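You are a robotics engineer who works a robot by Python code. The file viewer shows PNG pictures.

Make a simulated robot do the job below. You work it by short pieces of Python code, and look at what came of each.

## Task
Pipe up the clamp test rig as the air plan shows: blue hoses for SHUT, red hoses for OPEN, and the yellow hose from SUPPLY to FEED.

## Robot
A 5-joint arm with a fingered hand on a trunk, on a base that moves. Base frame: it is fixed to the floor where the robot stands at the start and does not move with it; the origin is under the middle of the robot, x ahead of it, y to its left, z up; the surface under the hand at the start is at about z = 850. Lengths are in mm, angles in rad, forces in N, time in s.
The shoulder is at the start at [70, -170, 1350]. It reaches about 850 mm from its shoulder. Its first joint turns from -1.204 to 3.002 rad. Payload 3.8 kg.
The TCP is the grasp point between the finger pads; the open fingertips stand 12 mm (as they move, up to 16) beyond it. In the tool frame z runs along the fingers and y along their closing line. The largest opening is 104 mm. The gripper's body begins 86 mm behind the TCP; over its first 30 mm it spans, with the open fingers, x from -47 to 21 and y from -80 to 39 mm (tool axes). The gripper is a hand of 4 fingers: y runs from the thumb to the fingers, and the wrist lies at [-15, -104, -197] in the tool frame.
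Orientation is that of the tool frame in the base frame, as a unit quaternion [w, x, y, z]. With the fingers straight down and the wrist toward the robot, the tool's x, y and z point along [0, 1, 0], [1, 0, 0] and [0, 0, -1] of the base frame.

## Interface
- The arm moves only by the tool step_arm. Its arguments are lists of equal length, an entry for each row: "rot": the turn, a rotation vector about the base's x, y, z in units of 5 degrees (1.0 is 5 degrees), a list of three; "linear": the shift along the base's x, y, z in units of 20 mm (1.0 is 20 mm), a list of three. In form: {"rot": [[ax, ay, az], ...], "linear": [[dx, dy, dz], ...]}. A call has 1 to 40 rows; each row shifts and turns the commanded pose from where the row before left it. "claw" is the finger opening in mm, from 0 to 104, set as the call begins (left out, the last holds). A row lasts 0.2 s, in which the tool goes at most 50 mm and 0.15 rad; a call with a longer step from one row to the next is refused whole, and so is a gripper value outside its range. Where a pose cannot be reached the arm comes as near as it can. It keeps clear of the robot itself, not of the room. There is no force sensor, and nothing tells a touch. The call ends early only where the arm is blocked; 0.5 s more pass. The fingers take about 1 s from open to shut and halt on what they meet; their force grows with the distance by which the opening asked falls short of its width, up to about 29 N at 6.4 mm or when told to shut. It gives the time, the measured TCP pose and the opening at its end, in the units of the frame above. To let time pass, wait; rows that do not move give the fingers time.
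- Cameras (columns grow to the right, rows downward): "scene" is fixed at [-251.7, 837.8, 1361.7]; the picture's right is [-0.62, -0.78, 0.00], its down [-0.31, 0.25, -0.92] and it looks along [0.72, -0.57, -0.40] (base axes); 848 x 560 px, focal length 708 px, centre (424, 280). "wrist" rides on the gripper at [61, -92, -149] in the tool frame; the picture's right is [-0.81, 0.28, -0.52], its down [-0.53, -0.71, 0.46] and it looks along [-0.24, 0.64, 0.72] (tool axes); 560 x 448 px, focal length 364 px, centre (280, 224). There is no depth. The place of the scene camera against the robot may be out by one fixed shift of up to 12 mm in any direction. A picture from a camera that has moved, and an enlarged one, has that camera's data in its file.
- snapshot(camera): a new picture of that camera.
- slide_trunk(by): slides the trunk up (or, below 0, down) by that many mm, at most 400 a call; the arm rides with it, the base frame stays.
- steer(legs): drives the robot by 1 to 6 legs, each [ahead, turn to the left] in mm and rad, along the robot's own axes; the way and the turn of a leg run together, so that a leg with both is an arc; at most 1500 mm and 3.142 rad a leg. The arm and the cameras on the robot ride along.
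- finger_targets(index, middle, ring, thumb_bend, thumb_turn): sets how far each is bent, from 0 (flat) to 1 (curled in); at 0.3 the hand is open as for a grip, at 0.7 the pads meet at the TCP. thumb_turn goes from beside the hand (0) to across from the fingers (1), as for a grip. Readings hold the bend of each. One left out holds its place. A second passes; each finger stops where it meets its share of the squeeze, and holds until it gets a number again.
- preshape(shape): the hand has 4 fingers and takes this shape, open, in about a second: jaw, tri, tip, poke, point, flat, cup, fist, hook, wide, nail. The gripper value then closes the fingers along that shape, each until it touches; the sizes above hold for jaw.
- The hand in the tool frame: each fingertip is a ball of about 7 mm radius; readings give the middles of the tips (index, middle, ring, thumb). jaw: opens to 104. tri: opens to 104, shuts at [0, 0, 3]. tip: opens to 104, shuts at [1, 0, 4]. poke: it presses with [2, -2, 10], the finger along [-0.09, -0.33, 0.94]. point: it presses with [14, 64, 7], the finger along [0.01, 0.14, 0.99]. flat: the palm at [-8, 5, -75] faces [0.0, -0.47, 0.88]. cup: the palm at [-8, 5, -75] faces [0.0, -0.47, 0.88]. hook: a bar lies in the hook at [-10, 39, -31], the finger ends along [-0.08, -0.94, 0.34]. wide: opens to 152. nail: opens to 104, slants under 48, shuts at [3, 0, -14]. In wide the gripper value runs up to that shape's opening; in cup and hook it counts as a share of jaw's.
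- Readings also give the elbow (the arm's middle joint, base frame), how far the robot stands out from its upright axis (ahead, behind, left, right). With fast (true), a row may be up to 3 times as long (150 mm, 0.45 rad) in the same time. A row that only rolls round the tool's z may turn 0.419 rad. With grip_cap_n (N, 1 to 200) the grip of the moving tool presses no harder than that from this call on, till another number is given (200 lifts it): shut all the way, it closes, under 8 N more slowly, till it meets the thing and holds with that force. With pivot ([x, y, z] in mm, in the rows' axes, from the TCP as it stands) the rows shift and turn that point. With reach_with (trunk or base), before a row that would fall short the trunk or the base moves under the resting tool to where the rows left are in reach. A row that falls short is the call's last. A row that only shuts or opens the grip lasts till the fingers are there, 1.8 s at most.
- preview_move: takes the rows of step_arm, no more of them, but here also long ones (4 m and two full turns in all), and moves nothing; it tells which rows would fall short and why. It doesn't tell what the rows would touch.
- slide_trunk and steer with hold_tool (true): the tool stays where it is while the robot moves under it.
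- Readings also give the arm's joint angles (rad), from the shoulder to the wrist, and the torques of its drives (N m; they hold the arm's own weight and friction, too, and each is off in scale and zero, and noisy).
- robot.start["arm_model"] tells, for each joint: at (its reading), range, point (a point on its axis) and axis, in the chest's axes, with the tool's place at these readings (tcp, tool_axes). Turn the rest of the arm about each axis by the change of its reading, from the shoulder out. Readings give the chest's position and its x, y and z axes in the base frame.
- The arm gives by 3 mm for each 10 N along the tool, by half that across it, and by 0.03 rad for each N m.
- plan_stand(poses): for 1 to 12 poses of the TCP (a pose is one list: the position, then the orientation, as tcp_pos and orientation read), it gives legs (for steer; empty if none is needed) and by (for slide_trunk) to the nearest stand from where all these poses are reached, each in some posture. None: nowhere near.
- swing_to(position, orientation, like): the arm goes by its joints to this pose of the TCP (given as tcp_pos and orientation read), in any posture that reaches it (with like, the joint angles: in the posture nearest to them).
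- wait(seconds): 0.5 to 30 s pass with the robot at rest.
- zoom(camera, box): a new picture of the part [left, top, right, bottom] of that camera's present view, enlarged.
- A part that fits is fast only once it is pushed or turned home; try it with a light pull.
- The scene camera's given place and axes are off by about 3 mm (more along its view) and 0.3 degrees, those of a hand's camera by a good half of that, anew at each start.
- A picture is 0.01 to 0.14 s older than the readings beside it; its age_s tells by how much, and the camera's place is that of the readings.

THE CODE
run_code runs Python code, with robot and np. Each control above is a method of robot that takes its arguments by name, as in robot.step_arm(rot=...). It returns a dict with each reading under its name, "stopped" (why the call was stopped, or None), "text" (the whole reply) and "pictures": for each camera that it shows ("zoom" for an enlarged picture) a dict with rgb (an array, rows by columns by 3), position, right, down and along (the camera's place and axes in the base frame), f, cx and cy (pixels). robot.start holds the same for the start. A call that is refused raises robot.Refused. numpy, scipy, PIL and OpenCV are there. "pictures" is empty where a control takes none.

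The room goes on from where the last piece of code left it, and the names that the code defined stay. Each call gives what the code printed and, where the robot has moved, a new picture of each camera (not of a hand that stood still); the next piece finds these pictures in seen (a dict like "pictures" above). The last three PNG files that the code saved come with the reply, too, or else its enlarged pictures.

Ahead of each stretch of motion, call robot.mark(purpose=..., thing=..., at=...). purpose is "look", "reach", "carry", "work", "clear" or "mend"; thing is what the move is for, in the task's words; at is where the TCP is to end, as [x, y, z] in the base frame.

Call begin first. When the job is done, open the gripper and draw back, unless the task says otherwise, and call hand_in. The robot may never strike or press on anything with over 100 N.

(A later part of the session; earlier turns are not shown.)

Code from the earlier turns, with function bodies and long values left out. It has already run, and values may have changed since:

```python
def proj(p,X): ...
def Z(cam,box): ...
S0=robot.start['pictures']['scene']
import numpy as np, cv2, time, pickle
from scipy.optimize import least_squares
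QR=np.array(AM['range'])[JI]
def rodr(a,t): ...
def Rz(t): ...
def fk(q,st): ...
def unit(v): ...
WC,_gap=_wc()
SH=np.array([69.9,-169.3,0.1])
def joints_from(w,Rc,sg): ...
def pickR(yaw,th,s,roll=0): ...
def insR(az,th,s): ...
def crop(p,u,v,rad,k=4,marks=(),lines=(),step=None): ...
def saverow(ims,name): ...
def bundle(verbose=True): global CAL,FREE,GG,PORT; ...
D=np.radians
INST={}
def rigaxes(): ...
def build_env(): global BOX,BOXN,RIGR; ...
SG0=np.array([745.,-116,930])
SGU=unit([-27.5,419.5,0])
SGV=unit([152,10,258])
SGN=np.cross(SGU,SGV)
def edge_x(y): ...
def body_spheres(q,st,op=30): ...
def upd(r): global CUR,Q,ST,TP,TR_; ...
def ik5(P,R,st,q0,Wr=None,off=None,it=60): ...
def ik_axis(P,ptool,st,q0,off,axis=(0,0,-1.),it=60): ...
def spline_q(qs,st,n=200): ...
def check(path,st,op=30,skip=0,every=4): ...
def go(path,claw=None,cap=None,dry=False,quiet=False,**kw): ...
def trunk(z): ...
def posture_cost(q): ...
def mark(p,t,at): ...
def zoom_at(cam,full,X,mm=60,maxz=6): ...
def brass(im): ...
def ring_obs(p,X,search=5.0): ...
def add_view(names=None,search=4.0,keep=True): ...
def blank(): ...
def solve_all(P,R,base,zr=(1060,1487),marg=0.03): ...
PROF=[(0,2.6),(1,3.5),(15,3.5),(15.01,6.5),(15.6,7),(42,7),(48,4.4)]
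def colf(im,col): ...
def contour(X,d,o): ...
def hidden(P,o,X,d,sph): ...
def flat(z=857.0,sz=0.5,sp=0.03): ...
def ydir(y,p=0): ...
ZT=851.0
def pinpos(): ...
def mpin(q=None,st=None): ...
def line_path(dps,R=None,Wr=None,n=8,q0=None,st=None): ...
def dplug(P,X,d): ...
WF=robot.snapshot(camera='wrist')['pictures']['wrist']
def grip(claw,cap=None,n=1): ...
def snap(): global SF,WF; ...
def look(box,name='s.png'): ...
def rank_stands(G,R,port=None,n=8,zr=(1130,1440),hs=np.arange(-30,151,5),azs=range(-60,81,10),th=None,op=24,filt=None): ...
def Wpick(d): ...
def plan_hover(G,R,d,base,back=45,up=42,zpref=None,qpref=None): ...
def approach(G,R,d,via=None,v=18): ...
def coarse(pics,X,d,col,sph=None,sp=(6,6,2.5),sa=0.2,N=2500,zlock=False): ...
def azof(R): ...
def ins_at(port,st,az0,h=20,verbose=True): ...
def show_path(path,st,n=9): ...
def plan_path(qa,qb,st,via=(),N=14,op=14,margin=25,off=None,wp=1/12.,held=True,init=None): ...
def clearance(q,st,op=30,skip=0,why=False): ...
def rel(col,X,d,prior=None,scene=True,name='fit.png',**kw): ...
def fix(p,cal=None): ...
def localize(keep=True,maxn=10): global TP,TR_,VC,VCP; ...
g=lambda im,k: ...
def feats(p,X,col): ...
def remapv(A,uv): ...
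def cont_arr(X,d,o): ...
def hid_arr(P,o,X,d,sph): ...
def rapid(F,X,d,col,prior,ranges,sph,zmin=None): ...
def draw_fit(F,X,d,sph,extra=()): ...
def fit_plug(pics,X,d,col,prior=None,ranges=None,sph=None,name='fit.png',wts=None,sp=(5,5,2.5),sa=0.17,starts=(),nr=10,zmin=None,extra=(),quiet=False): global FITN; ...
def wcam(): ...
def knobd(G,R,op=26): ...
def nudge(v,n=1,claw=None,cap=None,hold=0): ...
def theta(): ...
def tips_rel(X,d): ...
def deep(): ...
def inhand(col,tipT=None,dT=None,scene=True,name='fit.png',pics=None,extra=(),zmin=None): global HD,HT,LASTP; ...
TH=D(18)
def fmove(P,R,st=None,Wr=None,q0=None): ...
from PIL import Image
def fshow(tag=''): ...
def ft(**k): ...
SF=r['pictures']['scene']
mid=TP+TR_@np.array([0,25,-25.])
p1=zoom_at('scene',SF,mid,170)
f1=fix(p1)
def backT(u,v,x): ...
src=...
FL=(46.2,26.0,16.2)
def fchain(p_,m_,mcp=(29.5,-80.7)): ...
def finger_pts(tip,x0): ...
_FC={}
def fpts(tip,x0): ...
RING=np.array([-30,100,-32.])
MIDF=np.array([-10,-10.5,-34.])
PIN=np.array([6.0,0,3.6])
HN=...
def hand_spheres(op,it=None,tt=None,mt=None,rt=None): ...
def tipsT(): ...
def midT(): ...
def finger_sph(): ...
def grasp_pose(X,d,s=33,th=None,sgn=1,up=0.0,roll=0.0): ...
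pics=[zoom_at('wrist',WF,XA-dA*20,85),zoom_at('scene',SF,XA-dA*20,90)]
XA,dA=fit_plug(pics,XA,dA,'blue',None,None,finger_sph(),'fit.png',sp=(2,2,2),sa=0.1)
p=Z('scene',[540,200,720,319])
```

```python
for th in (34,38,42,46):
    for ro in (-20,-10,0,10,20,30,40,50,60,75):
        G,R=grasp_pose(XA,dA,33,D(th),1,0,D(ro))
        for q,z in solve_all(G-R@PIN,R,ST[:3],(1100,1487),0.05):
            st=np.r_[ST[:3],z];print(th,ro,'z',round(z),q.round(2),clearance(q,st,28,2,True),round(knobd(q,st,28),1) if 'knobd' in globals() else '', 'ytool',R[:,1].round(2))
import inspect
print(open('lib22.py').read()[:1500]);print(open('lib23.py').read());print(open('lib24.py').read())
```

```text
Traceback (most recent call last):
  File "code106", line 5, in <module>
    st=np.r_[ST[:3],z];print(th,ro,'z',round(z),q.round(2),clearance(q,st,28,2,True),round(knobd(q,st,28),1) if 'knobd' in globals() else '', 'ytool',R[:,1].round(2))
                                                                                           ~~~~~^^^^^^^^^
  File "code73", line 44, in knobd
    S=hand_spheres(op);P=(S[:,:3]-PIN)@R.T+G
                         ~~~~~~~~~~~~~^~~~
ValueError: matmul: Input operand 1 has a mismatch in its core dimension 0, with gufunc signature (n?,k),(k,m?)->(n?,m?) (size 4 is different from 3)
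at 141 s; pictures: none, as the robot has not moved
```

```python
src='''
def build_env():
    global BOX,BOXN,RIGR
    ex,ey=rigaxes();RIGR=np.array([ex,ey,[0,0,1]]);B=[];N=[]
    def add(n,P,x0,x1,y0,y1,z1,z0=800):
        c=RIGR@P;B.append([c[0]+x0,c[1]+y0,z0,c[0]+x1,c[1]+y1,z1]);N.append(n)
    zc=PORT['C1O'][2];zv=PORT['V1O'][2]
    for i in range(1,5):
        P=PORT[f'C{i}O'];add(f'C{i}',P,-100,20,-22,23,zc);add(f'head{i}',P,-148,-100,-23,24,zc-3);add(f'lever{i}',P,-140,-108,-39,-22,zc+42)
        P=PORT[f'V{i}O'];add(f'V{i}',P,-88,26,-28,28,zv);add(f'sol{i}',P,26,56,-24,24,zv+14)
    add('FEEDb',PORT['FEED'],-62,54,-36,34,zv);add('SUPb',PORT['SUP'],-38,92,-27,27,PORT['SUP'][2])
    add('plate',PORT['C1O'],-172,212,-392,70,ZT+12)
    add('signbase',PORT['C1O'],285,460,-300,-10,ZT+10)
    for n in INST: add('plug'+n,PORT[n],-8,8,-8,8,PORT[n][2]+36)
    BOX=np.array(B);BOXN=N
def envdist(P,names=False):
    P=np.atleast_2d(P);Q=P@RIGR.T
    d=np.maximum(BOX[None,:,:3]-Q[:,None],Q[:,None]-BOX[None,:,3:])
    db=np.linalg.norm(np.maximum(d,0),axis=2)+np.minimum(d.max(2),0)
    e=np.stack([edge_x(P[:,1])-P[:,0],P[:,2]-ZT],1);dt=np.linalg.norm(np.maximum(e,0),axis=1)+np.minimum(e.max(1),0)
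    e=np.stack([np.hypot(P[:,0]-617.6,P[:,1]+96.2)-17.5,P[:,2]-949],1);dk=np.linalg.norm(np.maximum(e,0),axis=1)+np.minimum(e.max(1),0)
    S=P-SG0;a=S@SGU;b_=S@SGV;ds=np.sqrt((a-np.clip(a,0,421))**2+(b_-np.clip(b_,0,302))**2+(S@SGN)**2)-4
    dw=(950-0.055*P[:,1])-P[:,0]
    A=np.c_[db,dt,ds,dw,dk]
    if names: return A.min(1),[(BOXN+['table','sign','wall','knob'])[i] for i in A.argmin(1)]
    return A.min(1)
'''
print([(n,(BOX[i]-np.r_[RIGR@PORT['SUP'],RIGR@PORT['SUP']]).round()) for i,n in enumerate(BOXN) if n in('SUPb','knob','FEEDb')])
print([(n,(BOX[i]-np.r_[RIGR@PORT['C1O'],RIGR@PORT['C1O']]).round()) for i,n in enumerate(BOXN) if n in('C1','head1','lever1','plate','V1','sol1')])
OLDBOX=BOX.copy();OLDN=list(BOXN)
open('lib31.py','w').write(src);exec(src);build_env()
print([(n,(BOX[i]-OLDBOX[OLDN.index(n)]).round()) for i,n in enumerate(BOXN) if np.abs(BOX[i]-OLDBOX[OLDN.index(n)]).max()>0.5])
for th in (34,42):
    for ro in (-20,-10,0,10,20,30,40,50,60,75):
        G,R=grasp_pose(XA,dA,33,D(th),1,0,D(ro))
        for q,z in solve_all(G-R@PIN,R,ST[:3],(1100,1487),0.05):
            st=np.r_[ST[:3],z];print(th,ro,'z',round(z),q.round(2),clearance(q,st,28,2,True), 'ytool',R[:,1].round(2))
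```

```text
[('FEEDb', array([ -37.,   62., -116.,   79.,  132.,    8.])), ('SUPb', array([ -38.,  -27., -116.,   92.,   27.,    0.])), ('knob', array([  45.,  -18., -116.,   82.,   18.,   36.]))]
[('C1', array([-100.,  -22., -108.,   20.,   23.,    0.])), ('head1', array([-148.,  -23., -108., -100.,   24.,   -3.])), ('lever1', array([-140.,  -39., -108., -108.,  -22.,   42.])), ('V1', array([  76.,  -51., -108.,  190.,    5.,   16.])), ('sol1', array([ 190.,  -47., -108.,  220.,    1.,   30.])), ('plate', array([-172., -392., -108.,  212.,   70.,  -45.]))]
[]
34 -10 z 1248 [-1.07  1.75  1.2   1.37  1.91] (-14.8, 'rpip', 'knob', 'self', 253, 'ua') ytool [ 0.39  0.91 -0.16]
34 0 z 1243 [-0.97  1.63  1.19  1.39  1.85] (-17.6, 'rpip', 'knob', 'self', 257, 'ua') ytool [0.45 0.89 0.  ]
34 10 z 1240 [-0.88  1.51  1.18  1.43  1.79] (-13.1, 'rpip', 'knob', 'self', 257, 'ua') ytool [0.5  0.85 0.16]
34 20 z 1239 [-0.78  1.39  1.14  1.49  1.74] (-5.2, 'rdip', 'knob', 'self', 254, 'ua') ytool [0.53 0.79 0.32]
34 30 z 1240 [-0.68  1.27  1.08  1.55  1.69] (6.1, 'rtip', 'knob', 'self', 246, 'ua') ytool [0.54 0.7  0.47]
34 40 z 1243 [-0.57  1.15  1.01  1.64  1.64] (8.9, 'mdip', 'SUPb', 'self', 235, 'ua') ytool [0.54 0.58 0.6 ]
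34 50 z 1247 [-0.46  1.04  0.9   1.74  1.6 ] (0.6, 'wrist', 'table', 'self', 221, 'ua') ytool [0.53 0.46 0.72]
34 60 z 1253 [-0.33  0.93  0.76  1.87  1.56] (-29.9, 'wrist', 'table', 'self', 205, 'ua') ytool [0.49 0.31 0.81]
42 -10 z 1209 [-1.02  1.74  1.15  1.52  2.03] (-16.4, 'rpip', 'knob', 'self', 254, 'ua') ytool [ 0.39  0.91 -0.16]
42 0 z 1205 [-0.91  1.62  1.15  1.54  1.98] (-17.3, 'rpip', 'knob', 'self', 258, 'ua') ytool [0.45 0.89 0.  ]
42 10 z 1203 [-0.81  1.51  1.14  1.57  1.93] (-16.5, 'rpip', 'knob', 'self', 257, 'ua') ytool [0.5  0.85 0.16]
42 20 z 1203 [-0.72  1.39  1.1   1.62  1.88] (-12.3, 'rpip', 'knob', 'self', 254, 'ua') ytool [0.53 0.79 0.32]
42 30 z 1205 [-0.62  1.28  1.06  1.67  1.83] (-2.7, 'rpip', 'knob', 'self', 246, 'ua') ytool [0.54 0.7  0.47]
42 40 z 1210 [-0.51  1.16  0.99  1.75  1.78] (4.8, 'mdip', 'SUPb', 'self', 236, 'ua') ytool [0.54 0.58 0.6 ]
42 50 z 1216 [-0.4   1.05  0.89  1.84  1.73] (-18.2, 'wrist', 'table', 'self', 223, 'ua') ytool [0.53 0.46 0.72]
42 60 z 1224 [-0.27  0.95  0.75  1.96  1.69] (-46.1, 'wrist', 'table', 'self', 207, 'ua') ytool [0.49 0.31 0.81]
at 141 s; pictures: none, as the robot has not moved
```

```python
RING=np.array([-28.3,42,-9.])
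def minrot(a,b):
    a=unit(a);b=unit(b);v=np.cross(a,b);s=np.linalg.norm(v)
    return np.eye(3) if s<1e-9 else rodr(v/s,np.arctan2(s,a@b))
for rg in ([-28.3,42,-9.],[-28.5,70,-18.]):
  RING=np.array(rg)
  for th in (30,36,42):
    for ro in (20,30,40,45):
        G,R=grasp_pose(XA,dA,32,D(th),1,0,D(ro))
        for q,z in solve_all(G-R@PIN,R,ST[:3],(1100,1487),0.05):
            st=np.r_[ST[:3],z];print(rg,th,ro,'z',round(z),q.round(2),clearance(q,st,28,2,True)[:3],clearance(q,st,28,0,True)[:3],'az nat',round(azof(minrot(dA,[0,0,-1.])@R)))
TH=D(40);HD=np.array([np.cos(TH),0,np.sin(TH)]);HT=PIN+HD*32;RING=np.array([-27,-7,-13.])
for z in (1230,1260,1300,1340,1380,1420,1460):
    ins_at('V4S',np.r_[ST[:3],z],0)
```

```text
[-28.3, 42, -9.0] 30 20 z 1259 [-0.81  1.38  1.16  1.41  1.67] (-10.5, 'rpip', 'knob') (-10.5, 'rpip', 'knob') az nat -7
[-28.3, 42, -9.0] 30 30 z 1259 [-0.71  1.26  1.1   1.49  1.62] (-1.1, 'rdip', 'knob') (-1.1, 'rdip', 'knob') az nat 3
[-28.3, 42, -9.0] 30 40 z 1261 [-0.6   1.14  1.02  1.58  1.57] (1.7, 'rdip', 'knob') (1.7, 'rdip', 'knob') az nat 13
[-28.3, 42, -9.0] 30 45 z 1262 [-0.55  1.08  0.97  1.63  1.55] (4.0, 'rdip', 'knob') (4.0, 'rdip', 'knob') az nat 18
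[-28.3, 42, -9.0] 36 20 z 1231 [-0.77  1.39  1.13  1.52  1.77] (-12.8, 'rpip', 'knob') (-12.8, 'rpip', 'knob') az nat -7
[-28.3, 42, -9.0] 36 30 z 1232 [-0.67  1.27  1.08  1.58  1.72] (-5.3, 'rpip', 'knob') (-5.3, 'rpip', 'knob') az nat 3
[-28.3, 42, -9.0] 36 40 z 1235 [-0.56  1.16  1.01  1.66  1.67] (0.0, 'rdip', 'knob') (0.0, 'rdip', 'knob') az nat 13
[-28.3, 42, -9.0] 36 45 z 1237 [-0.51  1.1   0.96  1.71  1.65] (1.8, 'rdip', 'knob') (1.8, 'rdip', 'knob') az nat 18
[-28.3, 42, -9.0] 42 20 z 1204 [-0.72  1.39  1.11  1.61  1.88] (-14.8, 'rpip', 'knob') (-14.8, 'rpip', 'knob') az nat -7
[-28.3, 42, -9.0] 42 30 z 1207 [-0.62  1.28  1.06  1.67  1.83] (-8.4, 'rpip', 'knob') (-8.4, 'rpip', 'knob') az nat 3
[-28.3, 42, -9.0] 42 40 z 1211 [-0.51  1.16  0.99  1.74  1.78] (-1.0, 'rdip', 'knob') (-1.0, 'rdip', 'knob') az nat 13
[-28.3, 42, -9.0] 42 45 z 1214 [-0.46  1.11  0.94  1.79  1.75] (-4.0, 'wrist', 'table') (-4.0, 'wrist', 'table') az nat 18
[-28.5, 70, -18.0] 30 20 z 1259 [-0.81  1.38  1.16  1.41  1.67] (-11.2, 'rdip', 'knob') (-11.2, 'rdip', 'knob') az nat -7
[-28.5, 70, -18.0] 30 30 z 1259 [-0.71  1.26  1.1   1.49  1.62] (-8.6, 'rtip', 'knob') (-8.6, 'rtip', 'knob') az nat 3
[-28.5, 70, -18.0] 30 40 z 1261 [-0.6   1.14  1.02  1.58  1.57] (-1.9, 'rtip', 'knob') (-1.9, 'rtip', 'knob') az nat 13
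[-28.5, 70, -18.0] 30 45 z 1262 [-0.55  1.08  0.97  1.63  1.55] (2.3, 'rtip', 'knob') (2.3, 'rtip', 'knob') az nat 18
[-28.5, 70, -18.0] 36 20 z 1231 [-0.77  1.39  1.13  1.52  1.77] (-15.7, 'rdip', 'knob') (-15.7, 'rdip', 'knob') az nat -7
[-28.5, 70, -18.0] 36 30 z 1232 [-0.67  1.27  1.08  1.58  1.72] (-7.3, 'rtip', 'knob') (-7.3, 'rtip', 'knob') az nat 3
[-28.5, 70, -18.0] 36 40 z 1235 [-0.56  1.16  1.01  1.66  1.67] (-4.9, 'rtip', 'knob') (-4.9, 'rtip', 'knob') az nat 13
[-28.5, 70, -18.0] 36 45 z 1237 [-0.51  1.1   0.96  1.71  1.65] (-0.5, 'rtip', 'knob') (-0.5, 'rtip', 'knob') az nat 18
[-28.5, 70, -18.0] 42 20 z 1204 [-0.72  1.39  1.11  1.61  1.88] (-13.9, 'rpip', 'knob') (-13.9, 'rpip', 'knob') az nat -7
[-28.5, 70, -18.0] 42 30 z 1207 [-0.62  1.28  1.06  1.67  1.83] (-10.3, 'rdip', 'knob') (-10.3, 'rdip', 'knob') az nat 3
[-28.5, 70, -18.0] 42 40 z 1211 [-0.51  1.16  0.99  1.74  1.78] (-7.8, 'rtip', 'knob') (-7.8, 'rtip', 'knob') az nat 13
[-28.5, 70, -18.0] 42 45 z 1214 [-0.46  1.11  0.94  1.79  1.75] (-4.0, 'wrist', 'table') (-4.0, 'wrist', 'table') az nat 18
 z 1380 az -7 -> -8 [-0.55  0.71  2.25 -0.67 -0.4 ] seat 0.0 0.0 (20.6, 'tip_', 'V4', 'self', 143, 'ua')
 z 1420 az -8 -> -9 [-0.52  0.58  2.13 -0.58 -0.52] seat 0.0 0.0 (20.6, 'tip_', 'V4', 'self', 124, 'ua')
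 z 1460 az -9 -> -9 [-0.5   0.48  1.99 -0.47 -0.62] seat 0.0 0.0 (20.6, 'tip_', 'V4', 'self', 110, 'ua')
at 141 s; pictures: none, as the robot has not moved
```

```python
def ins_all(port,st,h=20,seat=-15,n=40,sg=1,verbose=True):
    th=np.arctan2(HD[2],abs(HD[0]));P=PORT[port]+[0,0,h];out=[]
    for az in np.linspace(-180,170,36):
      for br in (1,-1):
        R=insR(D(az),th,sg);W=Rz(st[2]).T@(P-R@HT+R@WC-[st[0],st[1],st[3]])-SH
        q=joints_from(W,Rz(st[2]).T@R,br)
        if q is None: continue
        q=np.clip(q,QR[:,0]+.1,QR[:,1]-.1);t,Rr,_,_=fk(q,st)
        if (Rr@HD)[2]>-0.85: continue
        q,e,a=ik_axis(P,HD,st,q,HT,it=25)
        if e<0.1 and a<0.1 and all(np.abs(q-o).max()>0.02 for o in out): out.append(q)
    if verbose:
        for q in out:
            q2,e,a=ik_axis(PORT[port]+[0,0,seat],HD,st,q,HT)
            print(' z',round(st[3]),'az',round(azof(fk(q,st)[1])),'->',round(azof(fk(q2,st)[1])),q.round(2),'seat',round(e,1),round(a,1),clearance(q2,st,14,2,True))
    return out
open('lib32.py','w').write(inspect.getsource(ins_all) if False else '')
for z in (1230,1260,1290,1320,1350,1380,1420):
    ins_all('V4S',np.r_[ST[:3],z])
for rg in ([-28.3,42,-9.],[-28,34,-8.],[-28,30,-14.]):
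  RING=np.array(rg)
  for th,ro in ((33,45),(36,40),(36,44),(39,42)):
        G,R=grasp_pose(XA,dA,30,D(th),1,0,D(ro))
        for q,z in solve_all(G-R@PIN,R,ST[:3],(1100,1487),0.05):
            st=np.r_[ST[:3],z];P,r_=body_spheres(q,st,28);dd,nn=envdist(P,True);dd=dd-r_;o=np.argsort(dd)[:4]
            print(rg,th,ro,'z',round(z),[(HN[i],nn[i],round(dd[i],1)) for i in o])
```

```text
z 1230 az 121 -> 125 [-1.06  2.39  1.36  1.6  -0.7 ] seat 36.0 4.5 (18.7, 'cam', 'sign', 'self', 201, 'ua')
 z 1230 az 97 -> 84 [-0.84  2.11  1.57  1.32 -0.37] seat 0.0 0.0 (20.6, 'tip_', 'V4', 'self', 240, 'ua')
 z 1260 az 85 -> 72 [-0.83  1.98  1.65  1.13 -0.3 ] seat 0.0 0.0 (20.6, 'tip_', 'V4', 'self', 249, 'ua')
 z 1290 az 74 -> 58 [-0.83  1.86  1.73  0.93 -0.25] seat 0.0 0.0 (20.6, 'tip_', 'FEEDb', 'self', 256, 'ua')
 z 1320 az 61 -> 37 [-0.82  1.72  1.82  0.69 -0.2 ] seat 0.0 0.0 (20.6, 'tip_', 'FEEDb', 'self', 256, 'ua')
 z 1350 az -4 -> -7 [-0.58  0.89  2.33 -0.69 -0.24] seat 0.0 0.0 (20.6, 'tip_', 'V4', 'self', 161, 'ua')
 z 1350 az 0 -> 26 [-0.62  0.97  2.31 -0.6  -0.2 ] seat 20.6 3.5 (30.6, 'tip_', 'FEEDb', 'self', 249, 'wrist')
 z 1350 az 42 -> 27 [-0.8   1.51  1.96  0.32 -0.16] seat 20.7 3.5 (31.0, 'tip_', 'FEEDb', 'self', 250, 'ua')
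 z 1380 az -7 -> -8 [-0.55  0.71  2.25 -0.67 -0.4 ] seat 0.0 0.0 (20.6, 'tip_', 'V4', 'self', 143, 'ua')
 z 1420 az -8 -> -9 [-0.52  0.58  2.13 -0.58 -0.52] seat 0.0 0.0 (20.6, 'tip_', 'V4', 'self', 124, 'ua')
[-28.3, 42, -9.0] 33 45 z 1252 [('rdip', 'knob', np.float64(3.8)), ('ttip', 'SUPb', np.float64(7.6)), ('mdip', 'SUPb', np.float64(9.3)), ('rtip', 'SUPb', np.float64(12.4))]
[-28.3, 42, -9.0] 36 40 z 1237 [('rdip', 'knob', np.float64(1.3)), ('rpip', 'knob', np.float64(5.0)), ('mdip', 'SUPb', np.float64(7.7)), ('ttip', 'SUPb', np.float64(7.8))]
[-28.3, 42, -9.0] 36 44 z 1239 [('rdip', 'knob', np.float64(2.5)), ('ttip', 'SUPb', np.float64(7.6)), ('mdip', 'SUPb', np.float64(7.8)), ('rpip', 'knob', np.float64(9.3))]
[-28.3, 42, -9.0] 39 42 z 1226 [('rdip', 'knob', np.float64(1.2)), ('rpip', 'knob', np.float64(4.3)), ('mdip', 'SUPb', np.float64(6.2)), ('ttip', 'SUPb', np.float64(7.7))]
[-28, 34, -8.0] 33 45 z 1252 [('rtip', 'SUPb', np.float64(6.9)), ('ttip', 'SUPb', np.float64(7.6)), ('rdip', 'knob', np.float64(8.7)), ('mdip', 'SUPb', np.float64(9.3))]
[-28, 34, -8.0] 36 40 z 1237 [('rtip', 'SUPb', np.float64(3.3)), ('rpip', 'knob', np.float64(5.3)), ('rdip', 'knob', np.float64(6.6)), ('mdip', 'SUPb', np.float64(7.7))]
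[-28, 34, -8.0] 36 44 z 1239 [('rtip', 'SUPb', np.float64(5.4)), ('rdip', 'knob', np.float64(7.6)), ('ttip', 'SUPb', np.float64(7.6)), ('mdip', 'SUPb', np.float64(7.8))]
[-28, 34, -8.0] 39 42 z 1226 [('rtip', 'SUPb', np.float64(3.3)), ('rpip', 'knob', np.float64(4.7)), ('mdip', 'SUPb', np.float64(6.2)), ('rdip', 'knob', np.float64(6.5))]
[-28, 30, -14.0] 33 45 z 1252 [('rtip', 'SUPb', np.float64(6.5)), ('ttip', 'SUPb', np.float64(7.6)), ('mdip', 'SUPb', np.float64(9.3)), ('rdip', 'knob', np.float64(10.3))]
[-28, 30, -14.0] 36 40 z 1237 [('rtip', 'SUPb', np.float64(3.1)), ('rpip', 'knob', np.float64(5.0)), ('mdip', 'SUPb', np.float64(7.7)), ('rdip', 'knob', np.float64(7.7))]
[-28, 30, -14.0] 36 44 z 1239 [('rtip', 'SUPb', np.float64(4.8)), ('ttip', 'SUPb', np.float64(7.6)), ('mdip', 'SUPb', np.float64(7.8)), ('rdip', 'knob', np.float64(8.9))]
[-28, 30, -14.0] 39 42 z 1226 [('rtip', 'SUPb', np.float64(2.7)), ('rpip', 'knob', np.float64(4.4)), ('mdip', 'SUPb', np.float64(6.2)), ('rdip', 'knob', np.float64(7.5))]
at 141 s; pictures: none, as the robot has not moved
```

```python
TH=D(36);RO=D(44)
ft(middle=0.86,ring=0.52)
T=np.array(CUR['fingertips']);RING=T[2].copy();MIDF=T[1].copy()
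G,R=grasp_pose(XA,dA,30,TH,1,0,RO);(qg,zg),=solve_all(G-R@PIN,R,ST[:3],(1100,1487),0.05)
st=np.r_[ST[:3],zg];nA=R@np.array([np.sin(TH),0,-np.cos(TH)])
qh,e,er=ik5(G+nA*22+[0,0,18],R,st,qg,None,PIN);print(nA.round(2),qh.round(2),e,er.round(1),clearance(qh,st,28,0,True))
HT=PIN+np.array([np.cos(TH),0,np.sin(TH)])*30
path=spline_q([Q,qh],ST);check(path,ST,28)
print([round(clearance(qh,np.r_[ST[:3],z],28)[0]) for z in np.linspace(ST[3],zg,8)])
print([fk(q,ST)[0].round().tolist() for q in path[::40]])
```

```text
{'middle': 0.86, 'ring': 0.52} t 142.7 fingers op 27.2 bend [0.59, 0.87, 0.52, 0.6, 0.98] [[5.7, 19.7, 3.4], [-8.8, -12.5, -31.6], [-28.7, 31.1, 0.5], [6.1, -21.6, 3.4]] 
[-0.09 -0.73  0.67] [-0.49  1.16  0.93  1.84  1.71] 0.0538350033015699 [-1.8 -0.4 -6.1] (25.7, 'rdip', 'knob', 'self', 235, 'ua')
path: min clear (26.2, 'rtip', 'knob') at 0.0 self 235 z 986.0 1162.0 len 200.0
[209, 180, 151, 123, 95, 69, 45, 26]
[[546.0, -94.0, 986.0], [559.0, -88.0, 1019.0], [565.0, -88.0, 1057.0], [562.0, -98.0, 1095.0], [550.0, -115.0, 1132.0]]
at 143 s; pictures: scene, wrist
```

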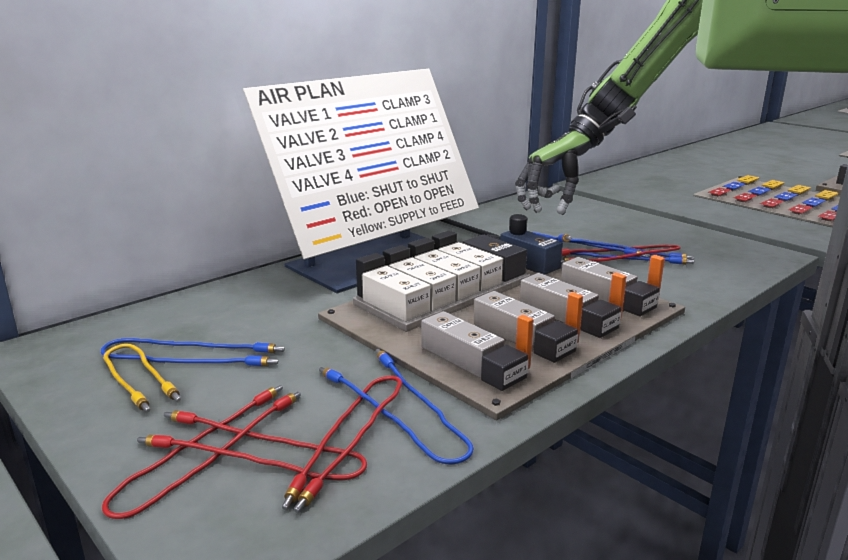

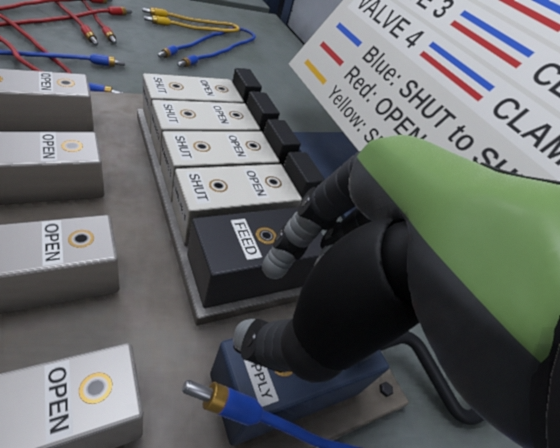

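```python
def near(q,st,op=28,k=4):
    P,r_=body_spheres(q,st,op);dd,nn=envdist(P,True);dd=dd-r_;o=np.argsort(dd)[:k]
    return [(HN[i],nn[i],round(float(dd[i]),1)) for i in o]
print(near(qg,st))
if near(qg,st)[0][2]<3: ft(ring=0.46);RING=np.array(CUR['fingertips'][2]);print(near(qg,st))
go(path);trunk(zg);fshow()
pics=[p for p in (zoom_at('wrist',wcam(),XA-dA*20,85),zoom_at('scene',S0,XA-dA*20,90)) if p is not None]
X1,d1=fit_plug(pics,XA,dA,'blue',None,None,finger_sph(),'fit.png',sp=(2.5,2.5,2.5),sa=0.1)
```

```text
[('rtip', 'SUPb', 0.1), ('mdip', 'SUPb', 7.3), ('ttip', 'SUPb', 7.6), ('rdip', 'SUPb', 10.0)]
{'ring': 0.46} t 143.6 fingers op 27.2 bend [0.59, 0.86, 0.46, 0.6, 0.98] [[5.7, 19.7, 3.4], [-9.6, -14.0, -29.3], [-28.1, 38.8, 0.2], [6.1, -21.6, 3.4]] 
[('rtip', 'SUPb', 5.6), ('mdip', 'SUPb', 7.3), ('ttip', 'SUPb', 7.6), ('rdip', 'knob', 8.2)]
t 146.8 stopped None tcp [531.4, -138.6, 1163.3] op 27.2 st [52.1, 61.9, 0.649, 1444.6] q [-0.5, 1.17, 0.93, 1.83, 1.71] model-meas [1.1, -0.9, -0.8] 0.04
   joints allow a turn about the tool's z of : [0.0, 0.0]
   rows 14 end err [-0.9, -0.0, 1.1] [-0.37, -0.23, -0.03]
t 149.7 stopped None tcp [532.2, -137.9, 958.6] op 27.2 st [51.8, 62.8, 0.649, 1240.4] q [-0.5, 1.16, 0.93, 1.83, 1.71] model-meas [-0.4, -0.4, -0.1] 0.12
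 t 149.7 fingers op 27.2 bend [0.59, 0.86, 0.46, 0.6, 0.98] [[5.7, 19.7, 3.4], [-9.6, -14.0, -29.3], [-28.1, 38.8, 0.2], [6.1, -21.6, 3.4]] 
fit n [10, 66] err 0.07 tip [502.5, -108.4, 937.3] yaw 150.9 pitch 20.0
at 150 s; pictures: scene, wrist, fit.png
```

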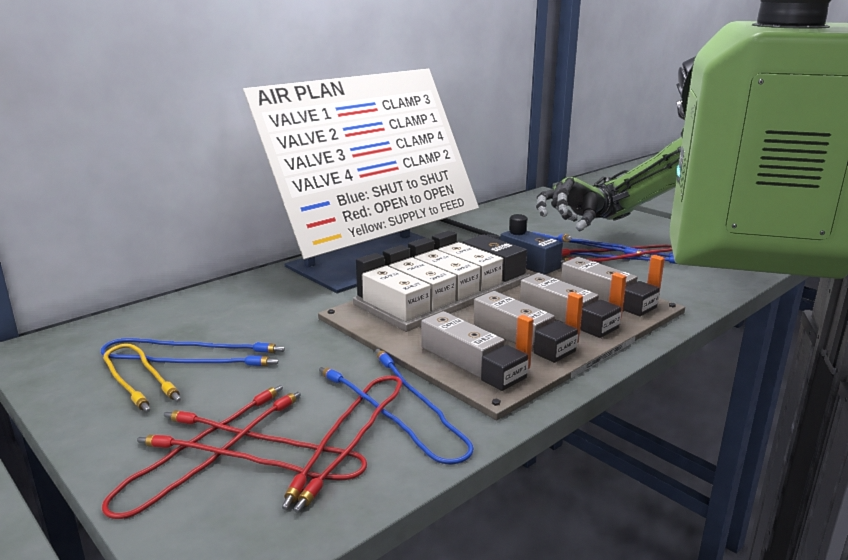

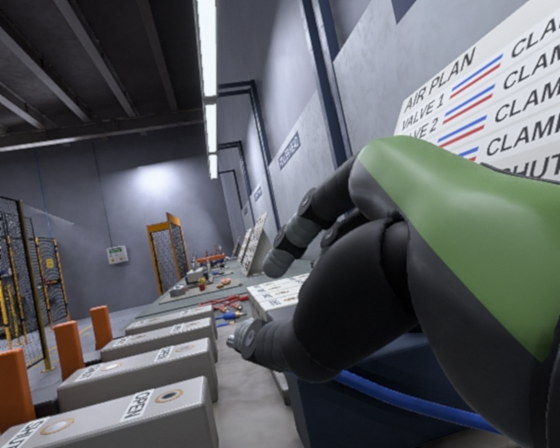

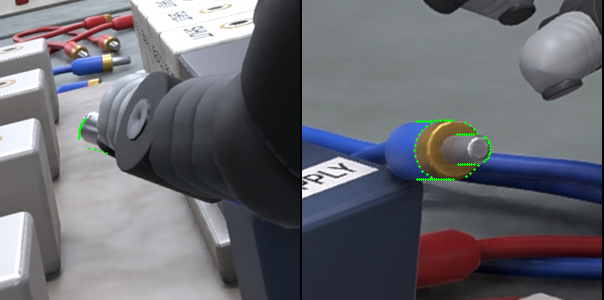

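```python
src='''
def move_pin(targets,R,Wr=None,v=14,op=28,chk=True,**kw):
    """the pinch point (as measured) through the targets, the orientation as near R as the arm can"""
    Rm=R@TR_.T@fk(Q,ST)[1];off=mpin()-pinpos();qs=[Q]
    for a in targets:
        q,e,er=ik5(np.array(a)+off,Rm,ST,qs[-1],Wr,PIN);qs.append(q)
    print('end err',round(e,1),er.round(1),near(qs[-1],ST,op,3))
    path=spline_q(qs,ST)
    if chk: check(path,ST,op,0)
    return go(path,v=v,acc=6,v1=4,**kw)
def trel(X,d):
    """where each fingertip stands from the plug's axis: s, y (closing), n (+ = tips short of the axis, toward the hand)"""
    yv=unit(TR_[:,1]-d*(d@TR_[:,1]));n=np.cross(yv,d);n*=-np.sign(n@TR_[:,2]);T=np.array(CUR['fingertips'])@TR_.T+TP;dT=TR_.T@d
    print('  theta',round(np.degrees(np.arctan2(dT[2],abs(dT[0]))),1),'side',round(np.degrees(np.arcsin(dT[1])),1),{k:[round(float(a),1) for a in ((X-t)@d,(t-X)@yv,(t-X)@n)] for k,t in zip('imrt',T)},'op',CUR['opening'])
def tipdots(): 
    return [np.array(CUR['fingertips'])@TR_.T+TP]
'''
open('lib32.py','w').write(src);exec(src)
PIN=np.array([6,-0.5,3.6])
move_pin([G+nA*18,G],R)
pics=[p for p in (zoom_at('wrist',wcam(),XA-dA*20,85),zoom_at('scene',S0,XA-dA*20,90)) if p is not None]
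X1,d1=fit_plug(pics,XA,dA,'blue',None,None,finger_sph(),'fit.png',sp=(2,2,2),sa=0.08,extra=tipdots())
trel(XA,dA);trel(X1,d1)
```

```text
end err 0.0 [0.1 0.  0.2] [('rtip', 'SUPb', 6.0), ('mdip', 'SUPb', 7.6), ('ttip', 'SUPb', 7.8)]
path: min clear (6.0, 'rtip', 'SUPb') at 1.0 self 229 z 925.0 959.0 len 41.0
t 151.1 stopped None tcp [532.7, -123.0, 922.8] op 27.2 st [52.0, 62.6, 0.649, 1240.4] q [-0.52, 1.1, 0.97, 1.7, 1.65] model-meas [0.4, -0.7, 0.9] 0.1
   joints allow a turn about the tool's z of : [0.0, 0.0]
   rows 6 end err [-0.8, -0.5, -1.9] [0.01, 0.16, -0.12]
fit n [62, 32] err 0.15 tip [503.2, -109.5, 936.4] yaw 150.1 pitch 19.4
  theta 35.9 side -0.3 {'i': [30.7, 18.3, -0.9], 'm': [62.1, -15.6, 16.6], 'r': [60.1, 37.2, -18.1], 't': [30.2, -23.0, -0.7]} op 27.2
  theta 38.7 side 1.3 {'i': [27.9, 20.3, -2.7], 'm': [61.1, -12.7, 13.2], 'r': [55.9, 40.0, -21.4], 't': [28.6, -21.0, -2.5]} op 27.2
at 151 s; pictures: scene, wrist, fit.png
```

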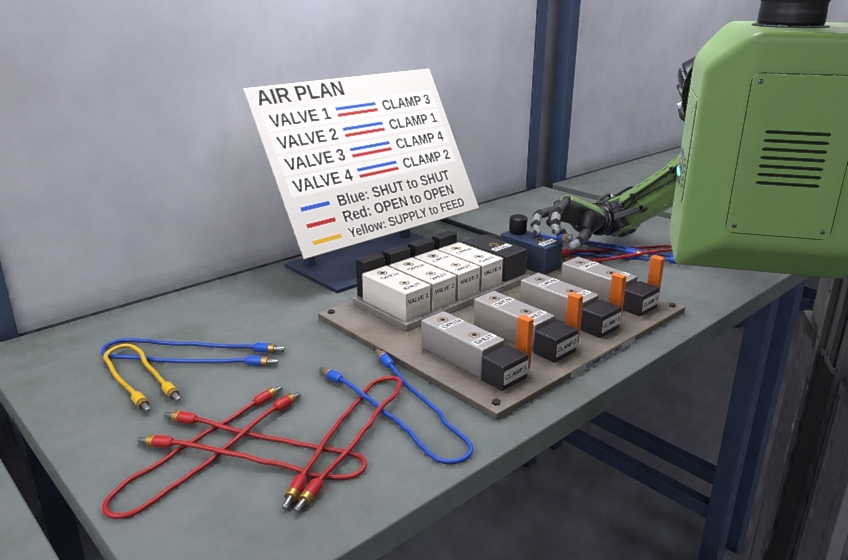

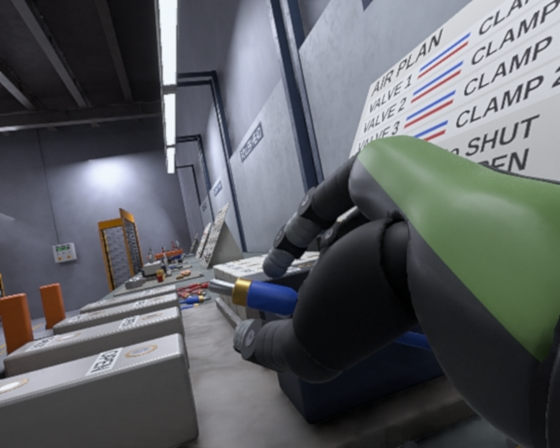

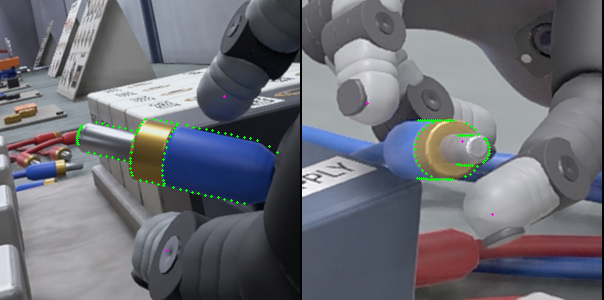

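```python
def show_pinch(X,d,s=30,name='a.png',rad=32,cams=('wrist','scene'),gam=0.8):
    ims=[];T=np.array(CUR['fingertips'])@TR_.T+TP;c=X-d*s
    for cam in cams:
        p=zoom_at(cam,wcam() if cam=='wrist' else S0,c,2.2*rad)
        if p is None: continue
        f=fix(p);uv=proj(f,c);k=f['f']/((c-f['position'])@f['along'])
        M=[(*proj(f,T[0]),7*k),(*proj(f,T[3]),7.6*k),(*proj(f,T[1]),7*k),(*proj(f,T[2]),7*k),tuple(uv)]
        an=np.linspace(0,2*np.pi,30);e1=unit(np.cross(d,[0.2,0.3,1]));e2=np.cross(d,e1)
        L=[[tuple(a) for a in proj(f,X-d*ss+rr*(np.cos(an)[:,None]*e1+np.sin(an)[:,None]*e2))] for ss,rr in ((0,3.3),(15,7))]
        pp=dict(f);pp['rgb']=g(f['rgb'],gam)
        ims.append(crop(pp,uv[0],uv[1],rad*k,280/(rad*k),M,L))
    saverow(ims,name)
show_pinch(XA,dA)
print(PROF)
```

```text
[(0, 2.6), (1, 3.5), (15, 3.5), (15.01, 6.5), (15.6, 7), (42, 7), (48, 4.4)]
at 151 s; pictures: a.png
```

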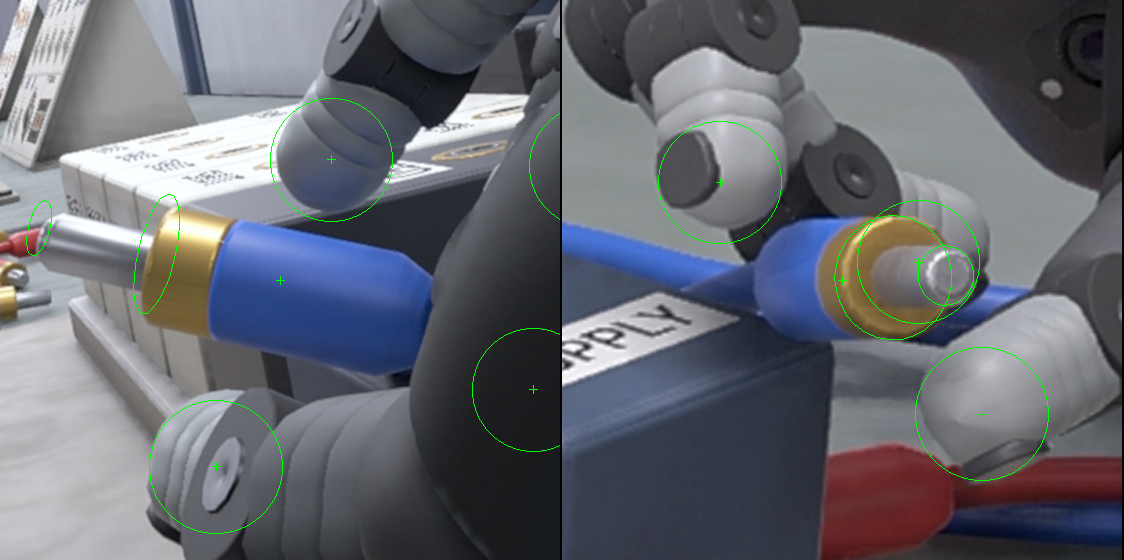

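```python
ft(index=0.7,thumb_bend=0.7)
show_pinch(XA,dA)
```

```text
{'index': 0.7, 'thumb_bend': 0.7} t 152.4 fingers op 8.9 bend [0.61, 0.86, 0.46, 0.69, 1.0] [[8.0, 12.8, 7.5], [-10.2, -14.4, -29.6], [-28.1, 38.8, 0.2], [0.6, -8.7, 3.4]]
at 153 s; pictures: scene, wrist, a.png
```

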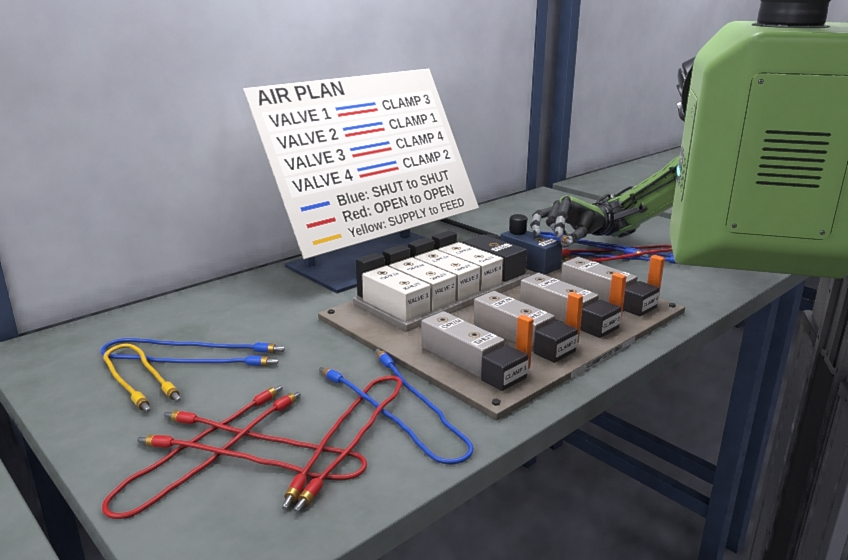

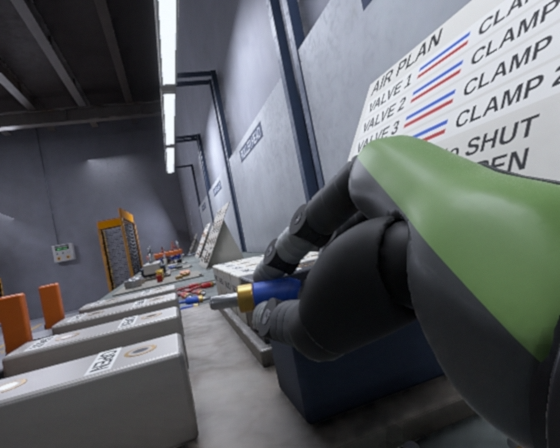

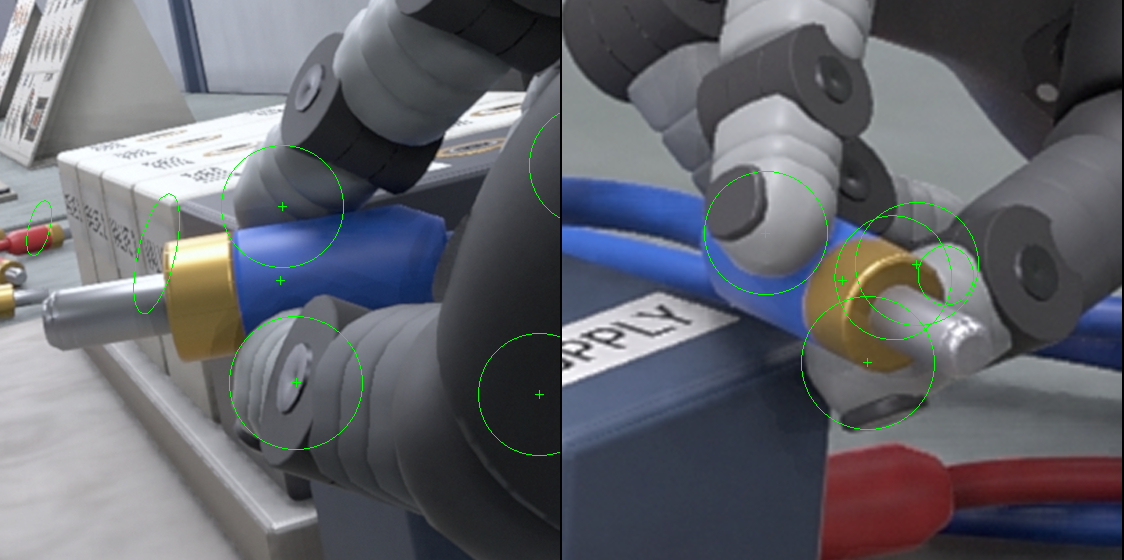

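```python
src='''
def inhand(col,tipT=None,dT=None,scene=True,name='fit.png',pics=None,extra=(),zmin=None,sa=0.13,free=False):
    global HT,HD,LASTP
    tipT=HT if tipT is None else np.array(tipT,float);dT=HD if dT is None else unit(dT)
    X=TP+TR_@tipT;d=TR_@dT;c=X-d*12
    if pics is None: pics=[zoom_at('wrist',wcam(),c,85)]+([zoom_at('scene',S0,c,90)] if scene else []);pics=[p for p in pics if p is not None]
    LASTP=pics;T=np.array(CUR['fingertips']);mid=TP+TR_@midT();yv=TR_@unit(T[0]-T[3])
    def prior(X,d):
        v=mid-X;v=v-(v@d)*d;return list(v/3)+[(v@yv)/1.2,(d@yv)/0.2]
    X,d=fit_plug(pics,X,d,col,None if free else prior,None,finger_sph(),name,sp=(2.5,2.5,2.5),sa=sa,extra=extra,zmin=zmin,quiet=True)
    HT=TR_.T@(X-TP);HD=TR_.T@d;y=unit(T[0]-T[3]);sd=unit(y-HD*(HD@y));nn=np.cross(HD,sd)*np.sign(HD[0])
    print('t',CUR['t'],'n',FITN,'tip',X.round(1).tolist(),'yaw/pitch',round(np.degrees(np.arctan2(d[1],d[0]))),round(np.degrees(np.arcsin(d[2])),1),'| theta',round(theta(),1),'side',round(np.degrees(np.arcsin(HD[1])),1),'op',CUR['opening'],'s/y/deep',{n:[round(float(a),1) for a in ((HT-t)@HD,(t-HT)@sd,(t-HT)@nn)] for n,t in zip('imrt',T)})
    return X,d
'''
open('lib33.py','w').write(src);exec(src)
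d0=unit([np.cos(TH)*0.93,-0.36,np.sin(TH)*0.93]);X,d=inhand('blue',midT()+d0*29,d0,sa=0.17)
print(CUR['joint torques'])
```

```text
t 152.4 n [49, 40] tip [500.9, -112.8, 927.6] yaw/pitch 167 2.0 | theta 39.0 side -22.9 op 8.9 s/y/deep {'i': [28.4, 11.4, 1.9], 'm': [52.3, -27.1, -18.0], 'r': [68.6, 21.5, 19.6], 't': [27.7, -11.7, 1.9]}
[-0.13, 15.23, -0.49, 0.46, -0.16, 0.82, 0.12]
at 153 s; pictures: fit.png
```

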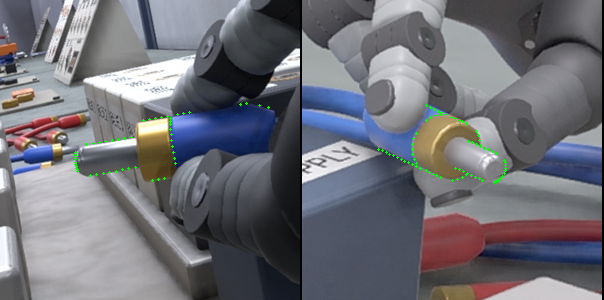

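```python
mark('carry','blue hose plug',TP+[0,0,35])
trunk(ST[3]+35);fshow();X,d=inhand('blue')
p=zoom_at('scene',S0,TP+TR_@np.array([-15,10,-15.]),130);Image.fromarray(g(p['rgb'],0.8)).save('a.png')
```

```text
t 153.8 stopped None tcp [533.2, -122.6, 957.6] op 8.8 st [52.1, 61.7, 0.649, 1273.8] q [-0.52, 1.1, 0.97, 1.7, 1.65] model-meas [0.2, -1.6, 0.3] 0.11
 t 153.8 fingers op 8.8 bend [0.61, 0.86, 0.46, 0.68, 1.0] [[8.0, 12.8, 7.5], [-10.2, -14.4, -29.6], [-28.1, 38.8, 0.2], [0.0, -8.8, 3.0]] 
t 153.8 n [41, 41] tip [502.0, -112.8, 964.0] yaw/pitch 166 4.6 | theta 38.0 side -20.3 op 8.8 s/y/deep {'i': [27.3, 11.5, 2.7], 'm': [52.7, -25.8, -17.6], 'r': [67.2, 23.4, 19.9], 't': [28.3, -12.0, 2.7]}
at 157 s; pictures: scene, wrist, fit.png, a.png
```

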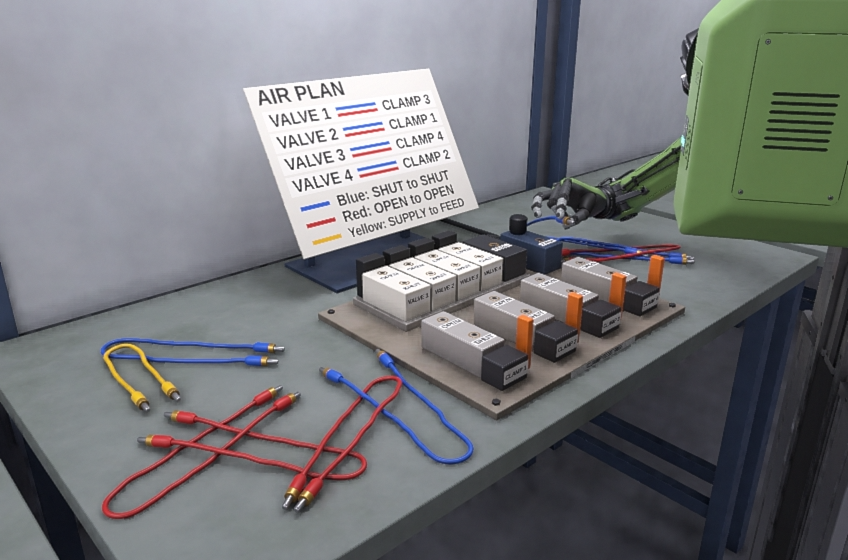

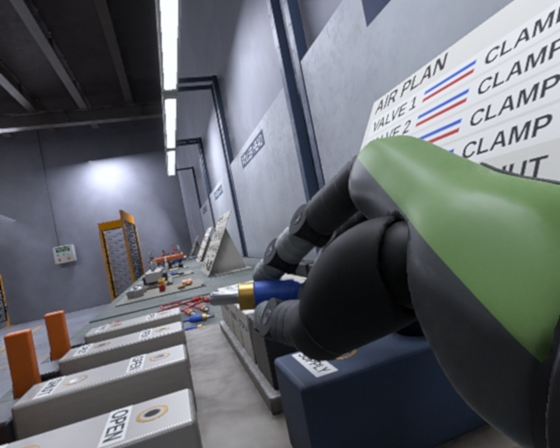

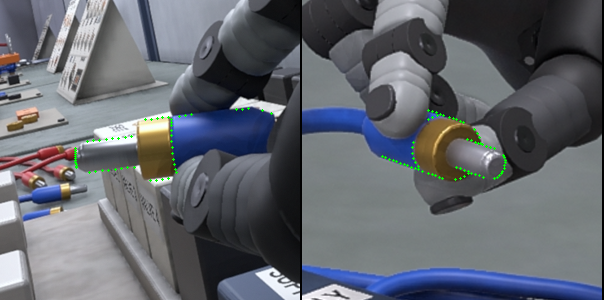

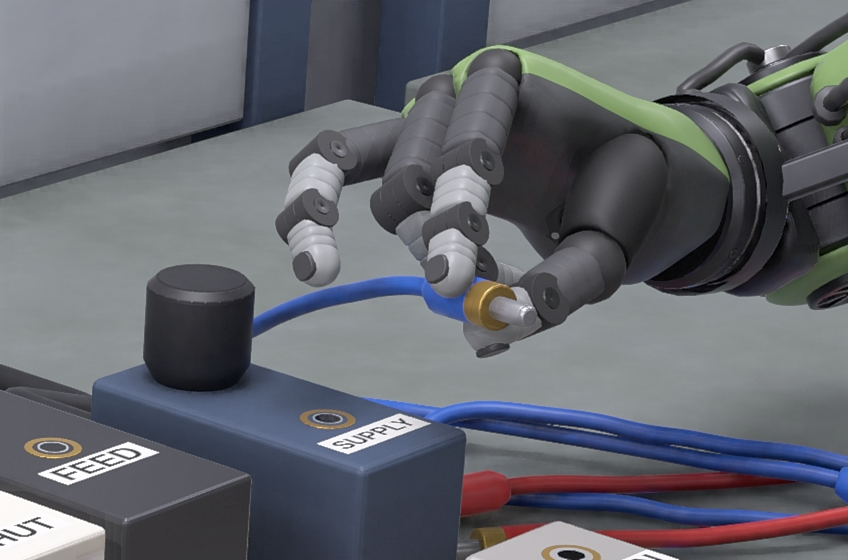

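```python
f1=fix(p);rear=HT-HD*48;print('rear',rear.round(1),proj(f1,TP+TR_@rear).round())
for u,v in ((415,287),(400,285),(385,286),(370,288),(350,291),(330,296)):
    b=backT(u,v,-28);print(u,v,b,np.linalg.norm(b-rear).round(1),np.degrees(np.arccos(unit(rear-b)@HD)).round())
X,d=inhand('blue')
```

```text
rear [-9.2  9.1 -8.5] [433. 285.]
415 287 [-28.    6.3 -26.2] 25.9 27.0
400 285 [-28.   11.1 -22. ] 23.2 16.0
385 286 [-28.   15.4 -16.7] 21.4 14.0
370 288 [-28.   19.5 -11.1] 21.6 29.0
350 291 [-28.   24.9  -3.5] 25.0 49.0
330 296 [-28.   30.    4.7] 31.0 64.0
t 153.8 n [39, 39] tip [501.9, -114.2, 966.8] yaw/pitch 170 10.0 | theta 31.4 side -18.8 op 8.8 s/y/deep {'i': [27.3, 11.1, 2.6], 'm': [51.6, -25.6, -20.2], 'r': [68.5, 24.4, 15.3], 't': [29.0, -12.3, 2.6]}
at 161 s; pictures: fit.png
```

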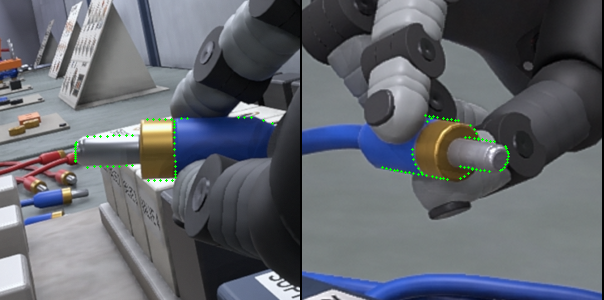

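```python
ft(ring=0.79)
pics=[zoom_at('wrist',wcam(),TP+TR_@(HT-HD*12),85),zoom_at('scene',S0,TP+TR_@np.array([-5,5,-5.]),100)]
Image.fromarray(g(pics[1]['rgb'],0.8)).save('a.png')
X,d=inhand('blue',pics=pics,sa=0.2)
```

```text
{'ring': 0.79} t 166.4 fingers op 8.9 bend [0.63, 0.86, 0.74, 0.7, 1.0] [[7.8, 11.9, 6.1], [-9.9, -13.1, -29.7], [-26.0, -0.6, -10.2], [-0.1, -10.7, 4.4]] 
t 166.4 n [43, 42] tip [506.2, -105.0, 967.4] yaw/pitch 149 15.1 | theta 42.8 side -0.5 op 8.9 s/y/deep {'i': [23.7, 11.0, 1.2], 'm': [60.7, -11.4, -17.4], 'r': [59.4, -3.6, 9.7], 't': [30.4, -12.0, 1.2]}
at 167 s; pictures: scene, wrist, a.png, fit.png
```

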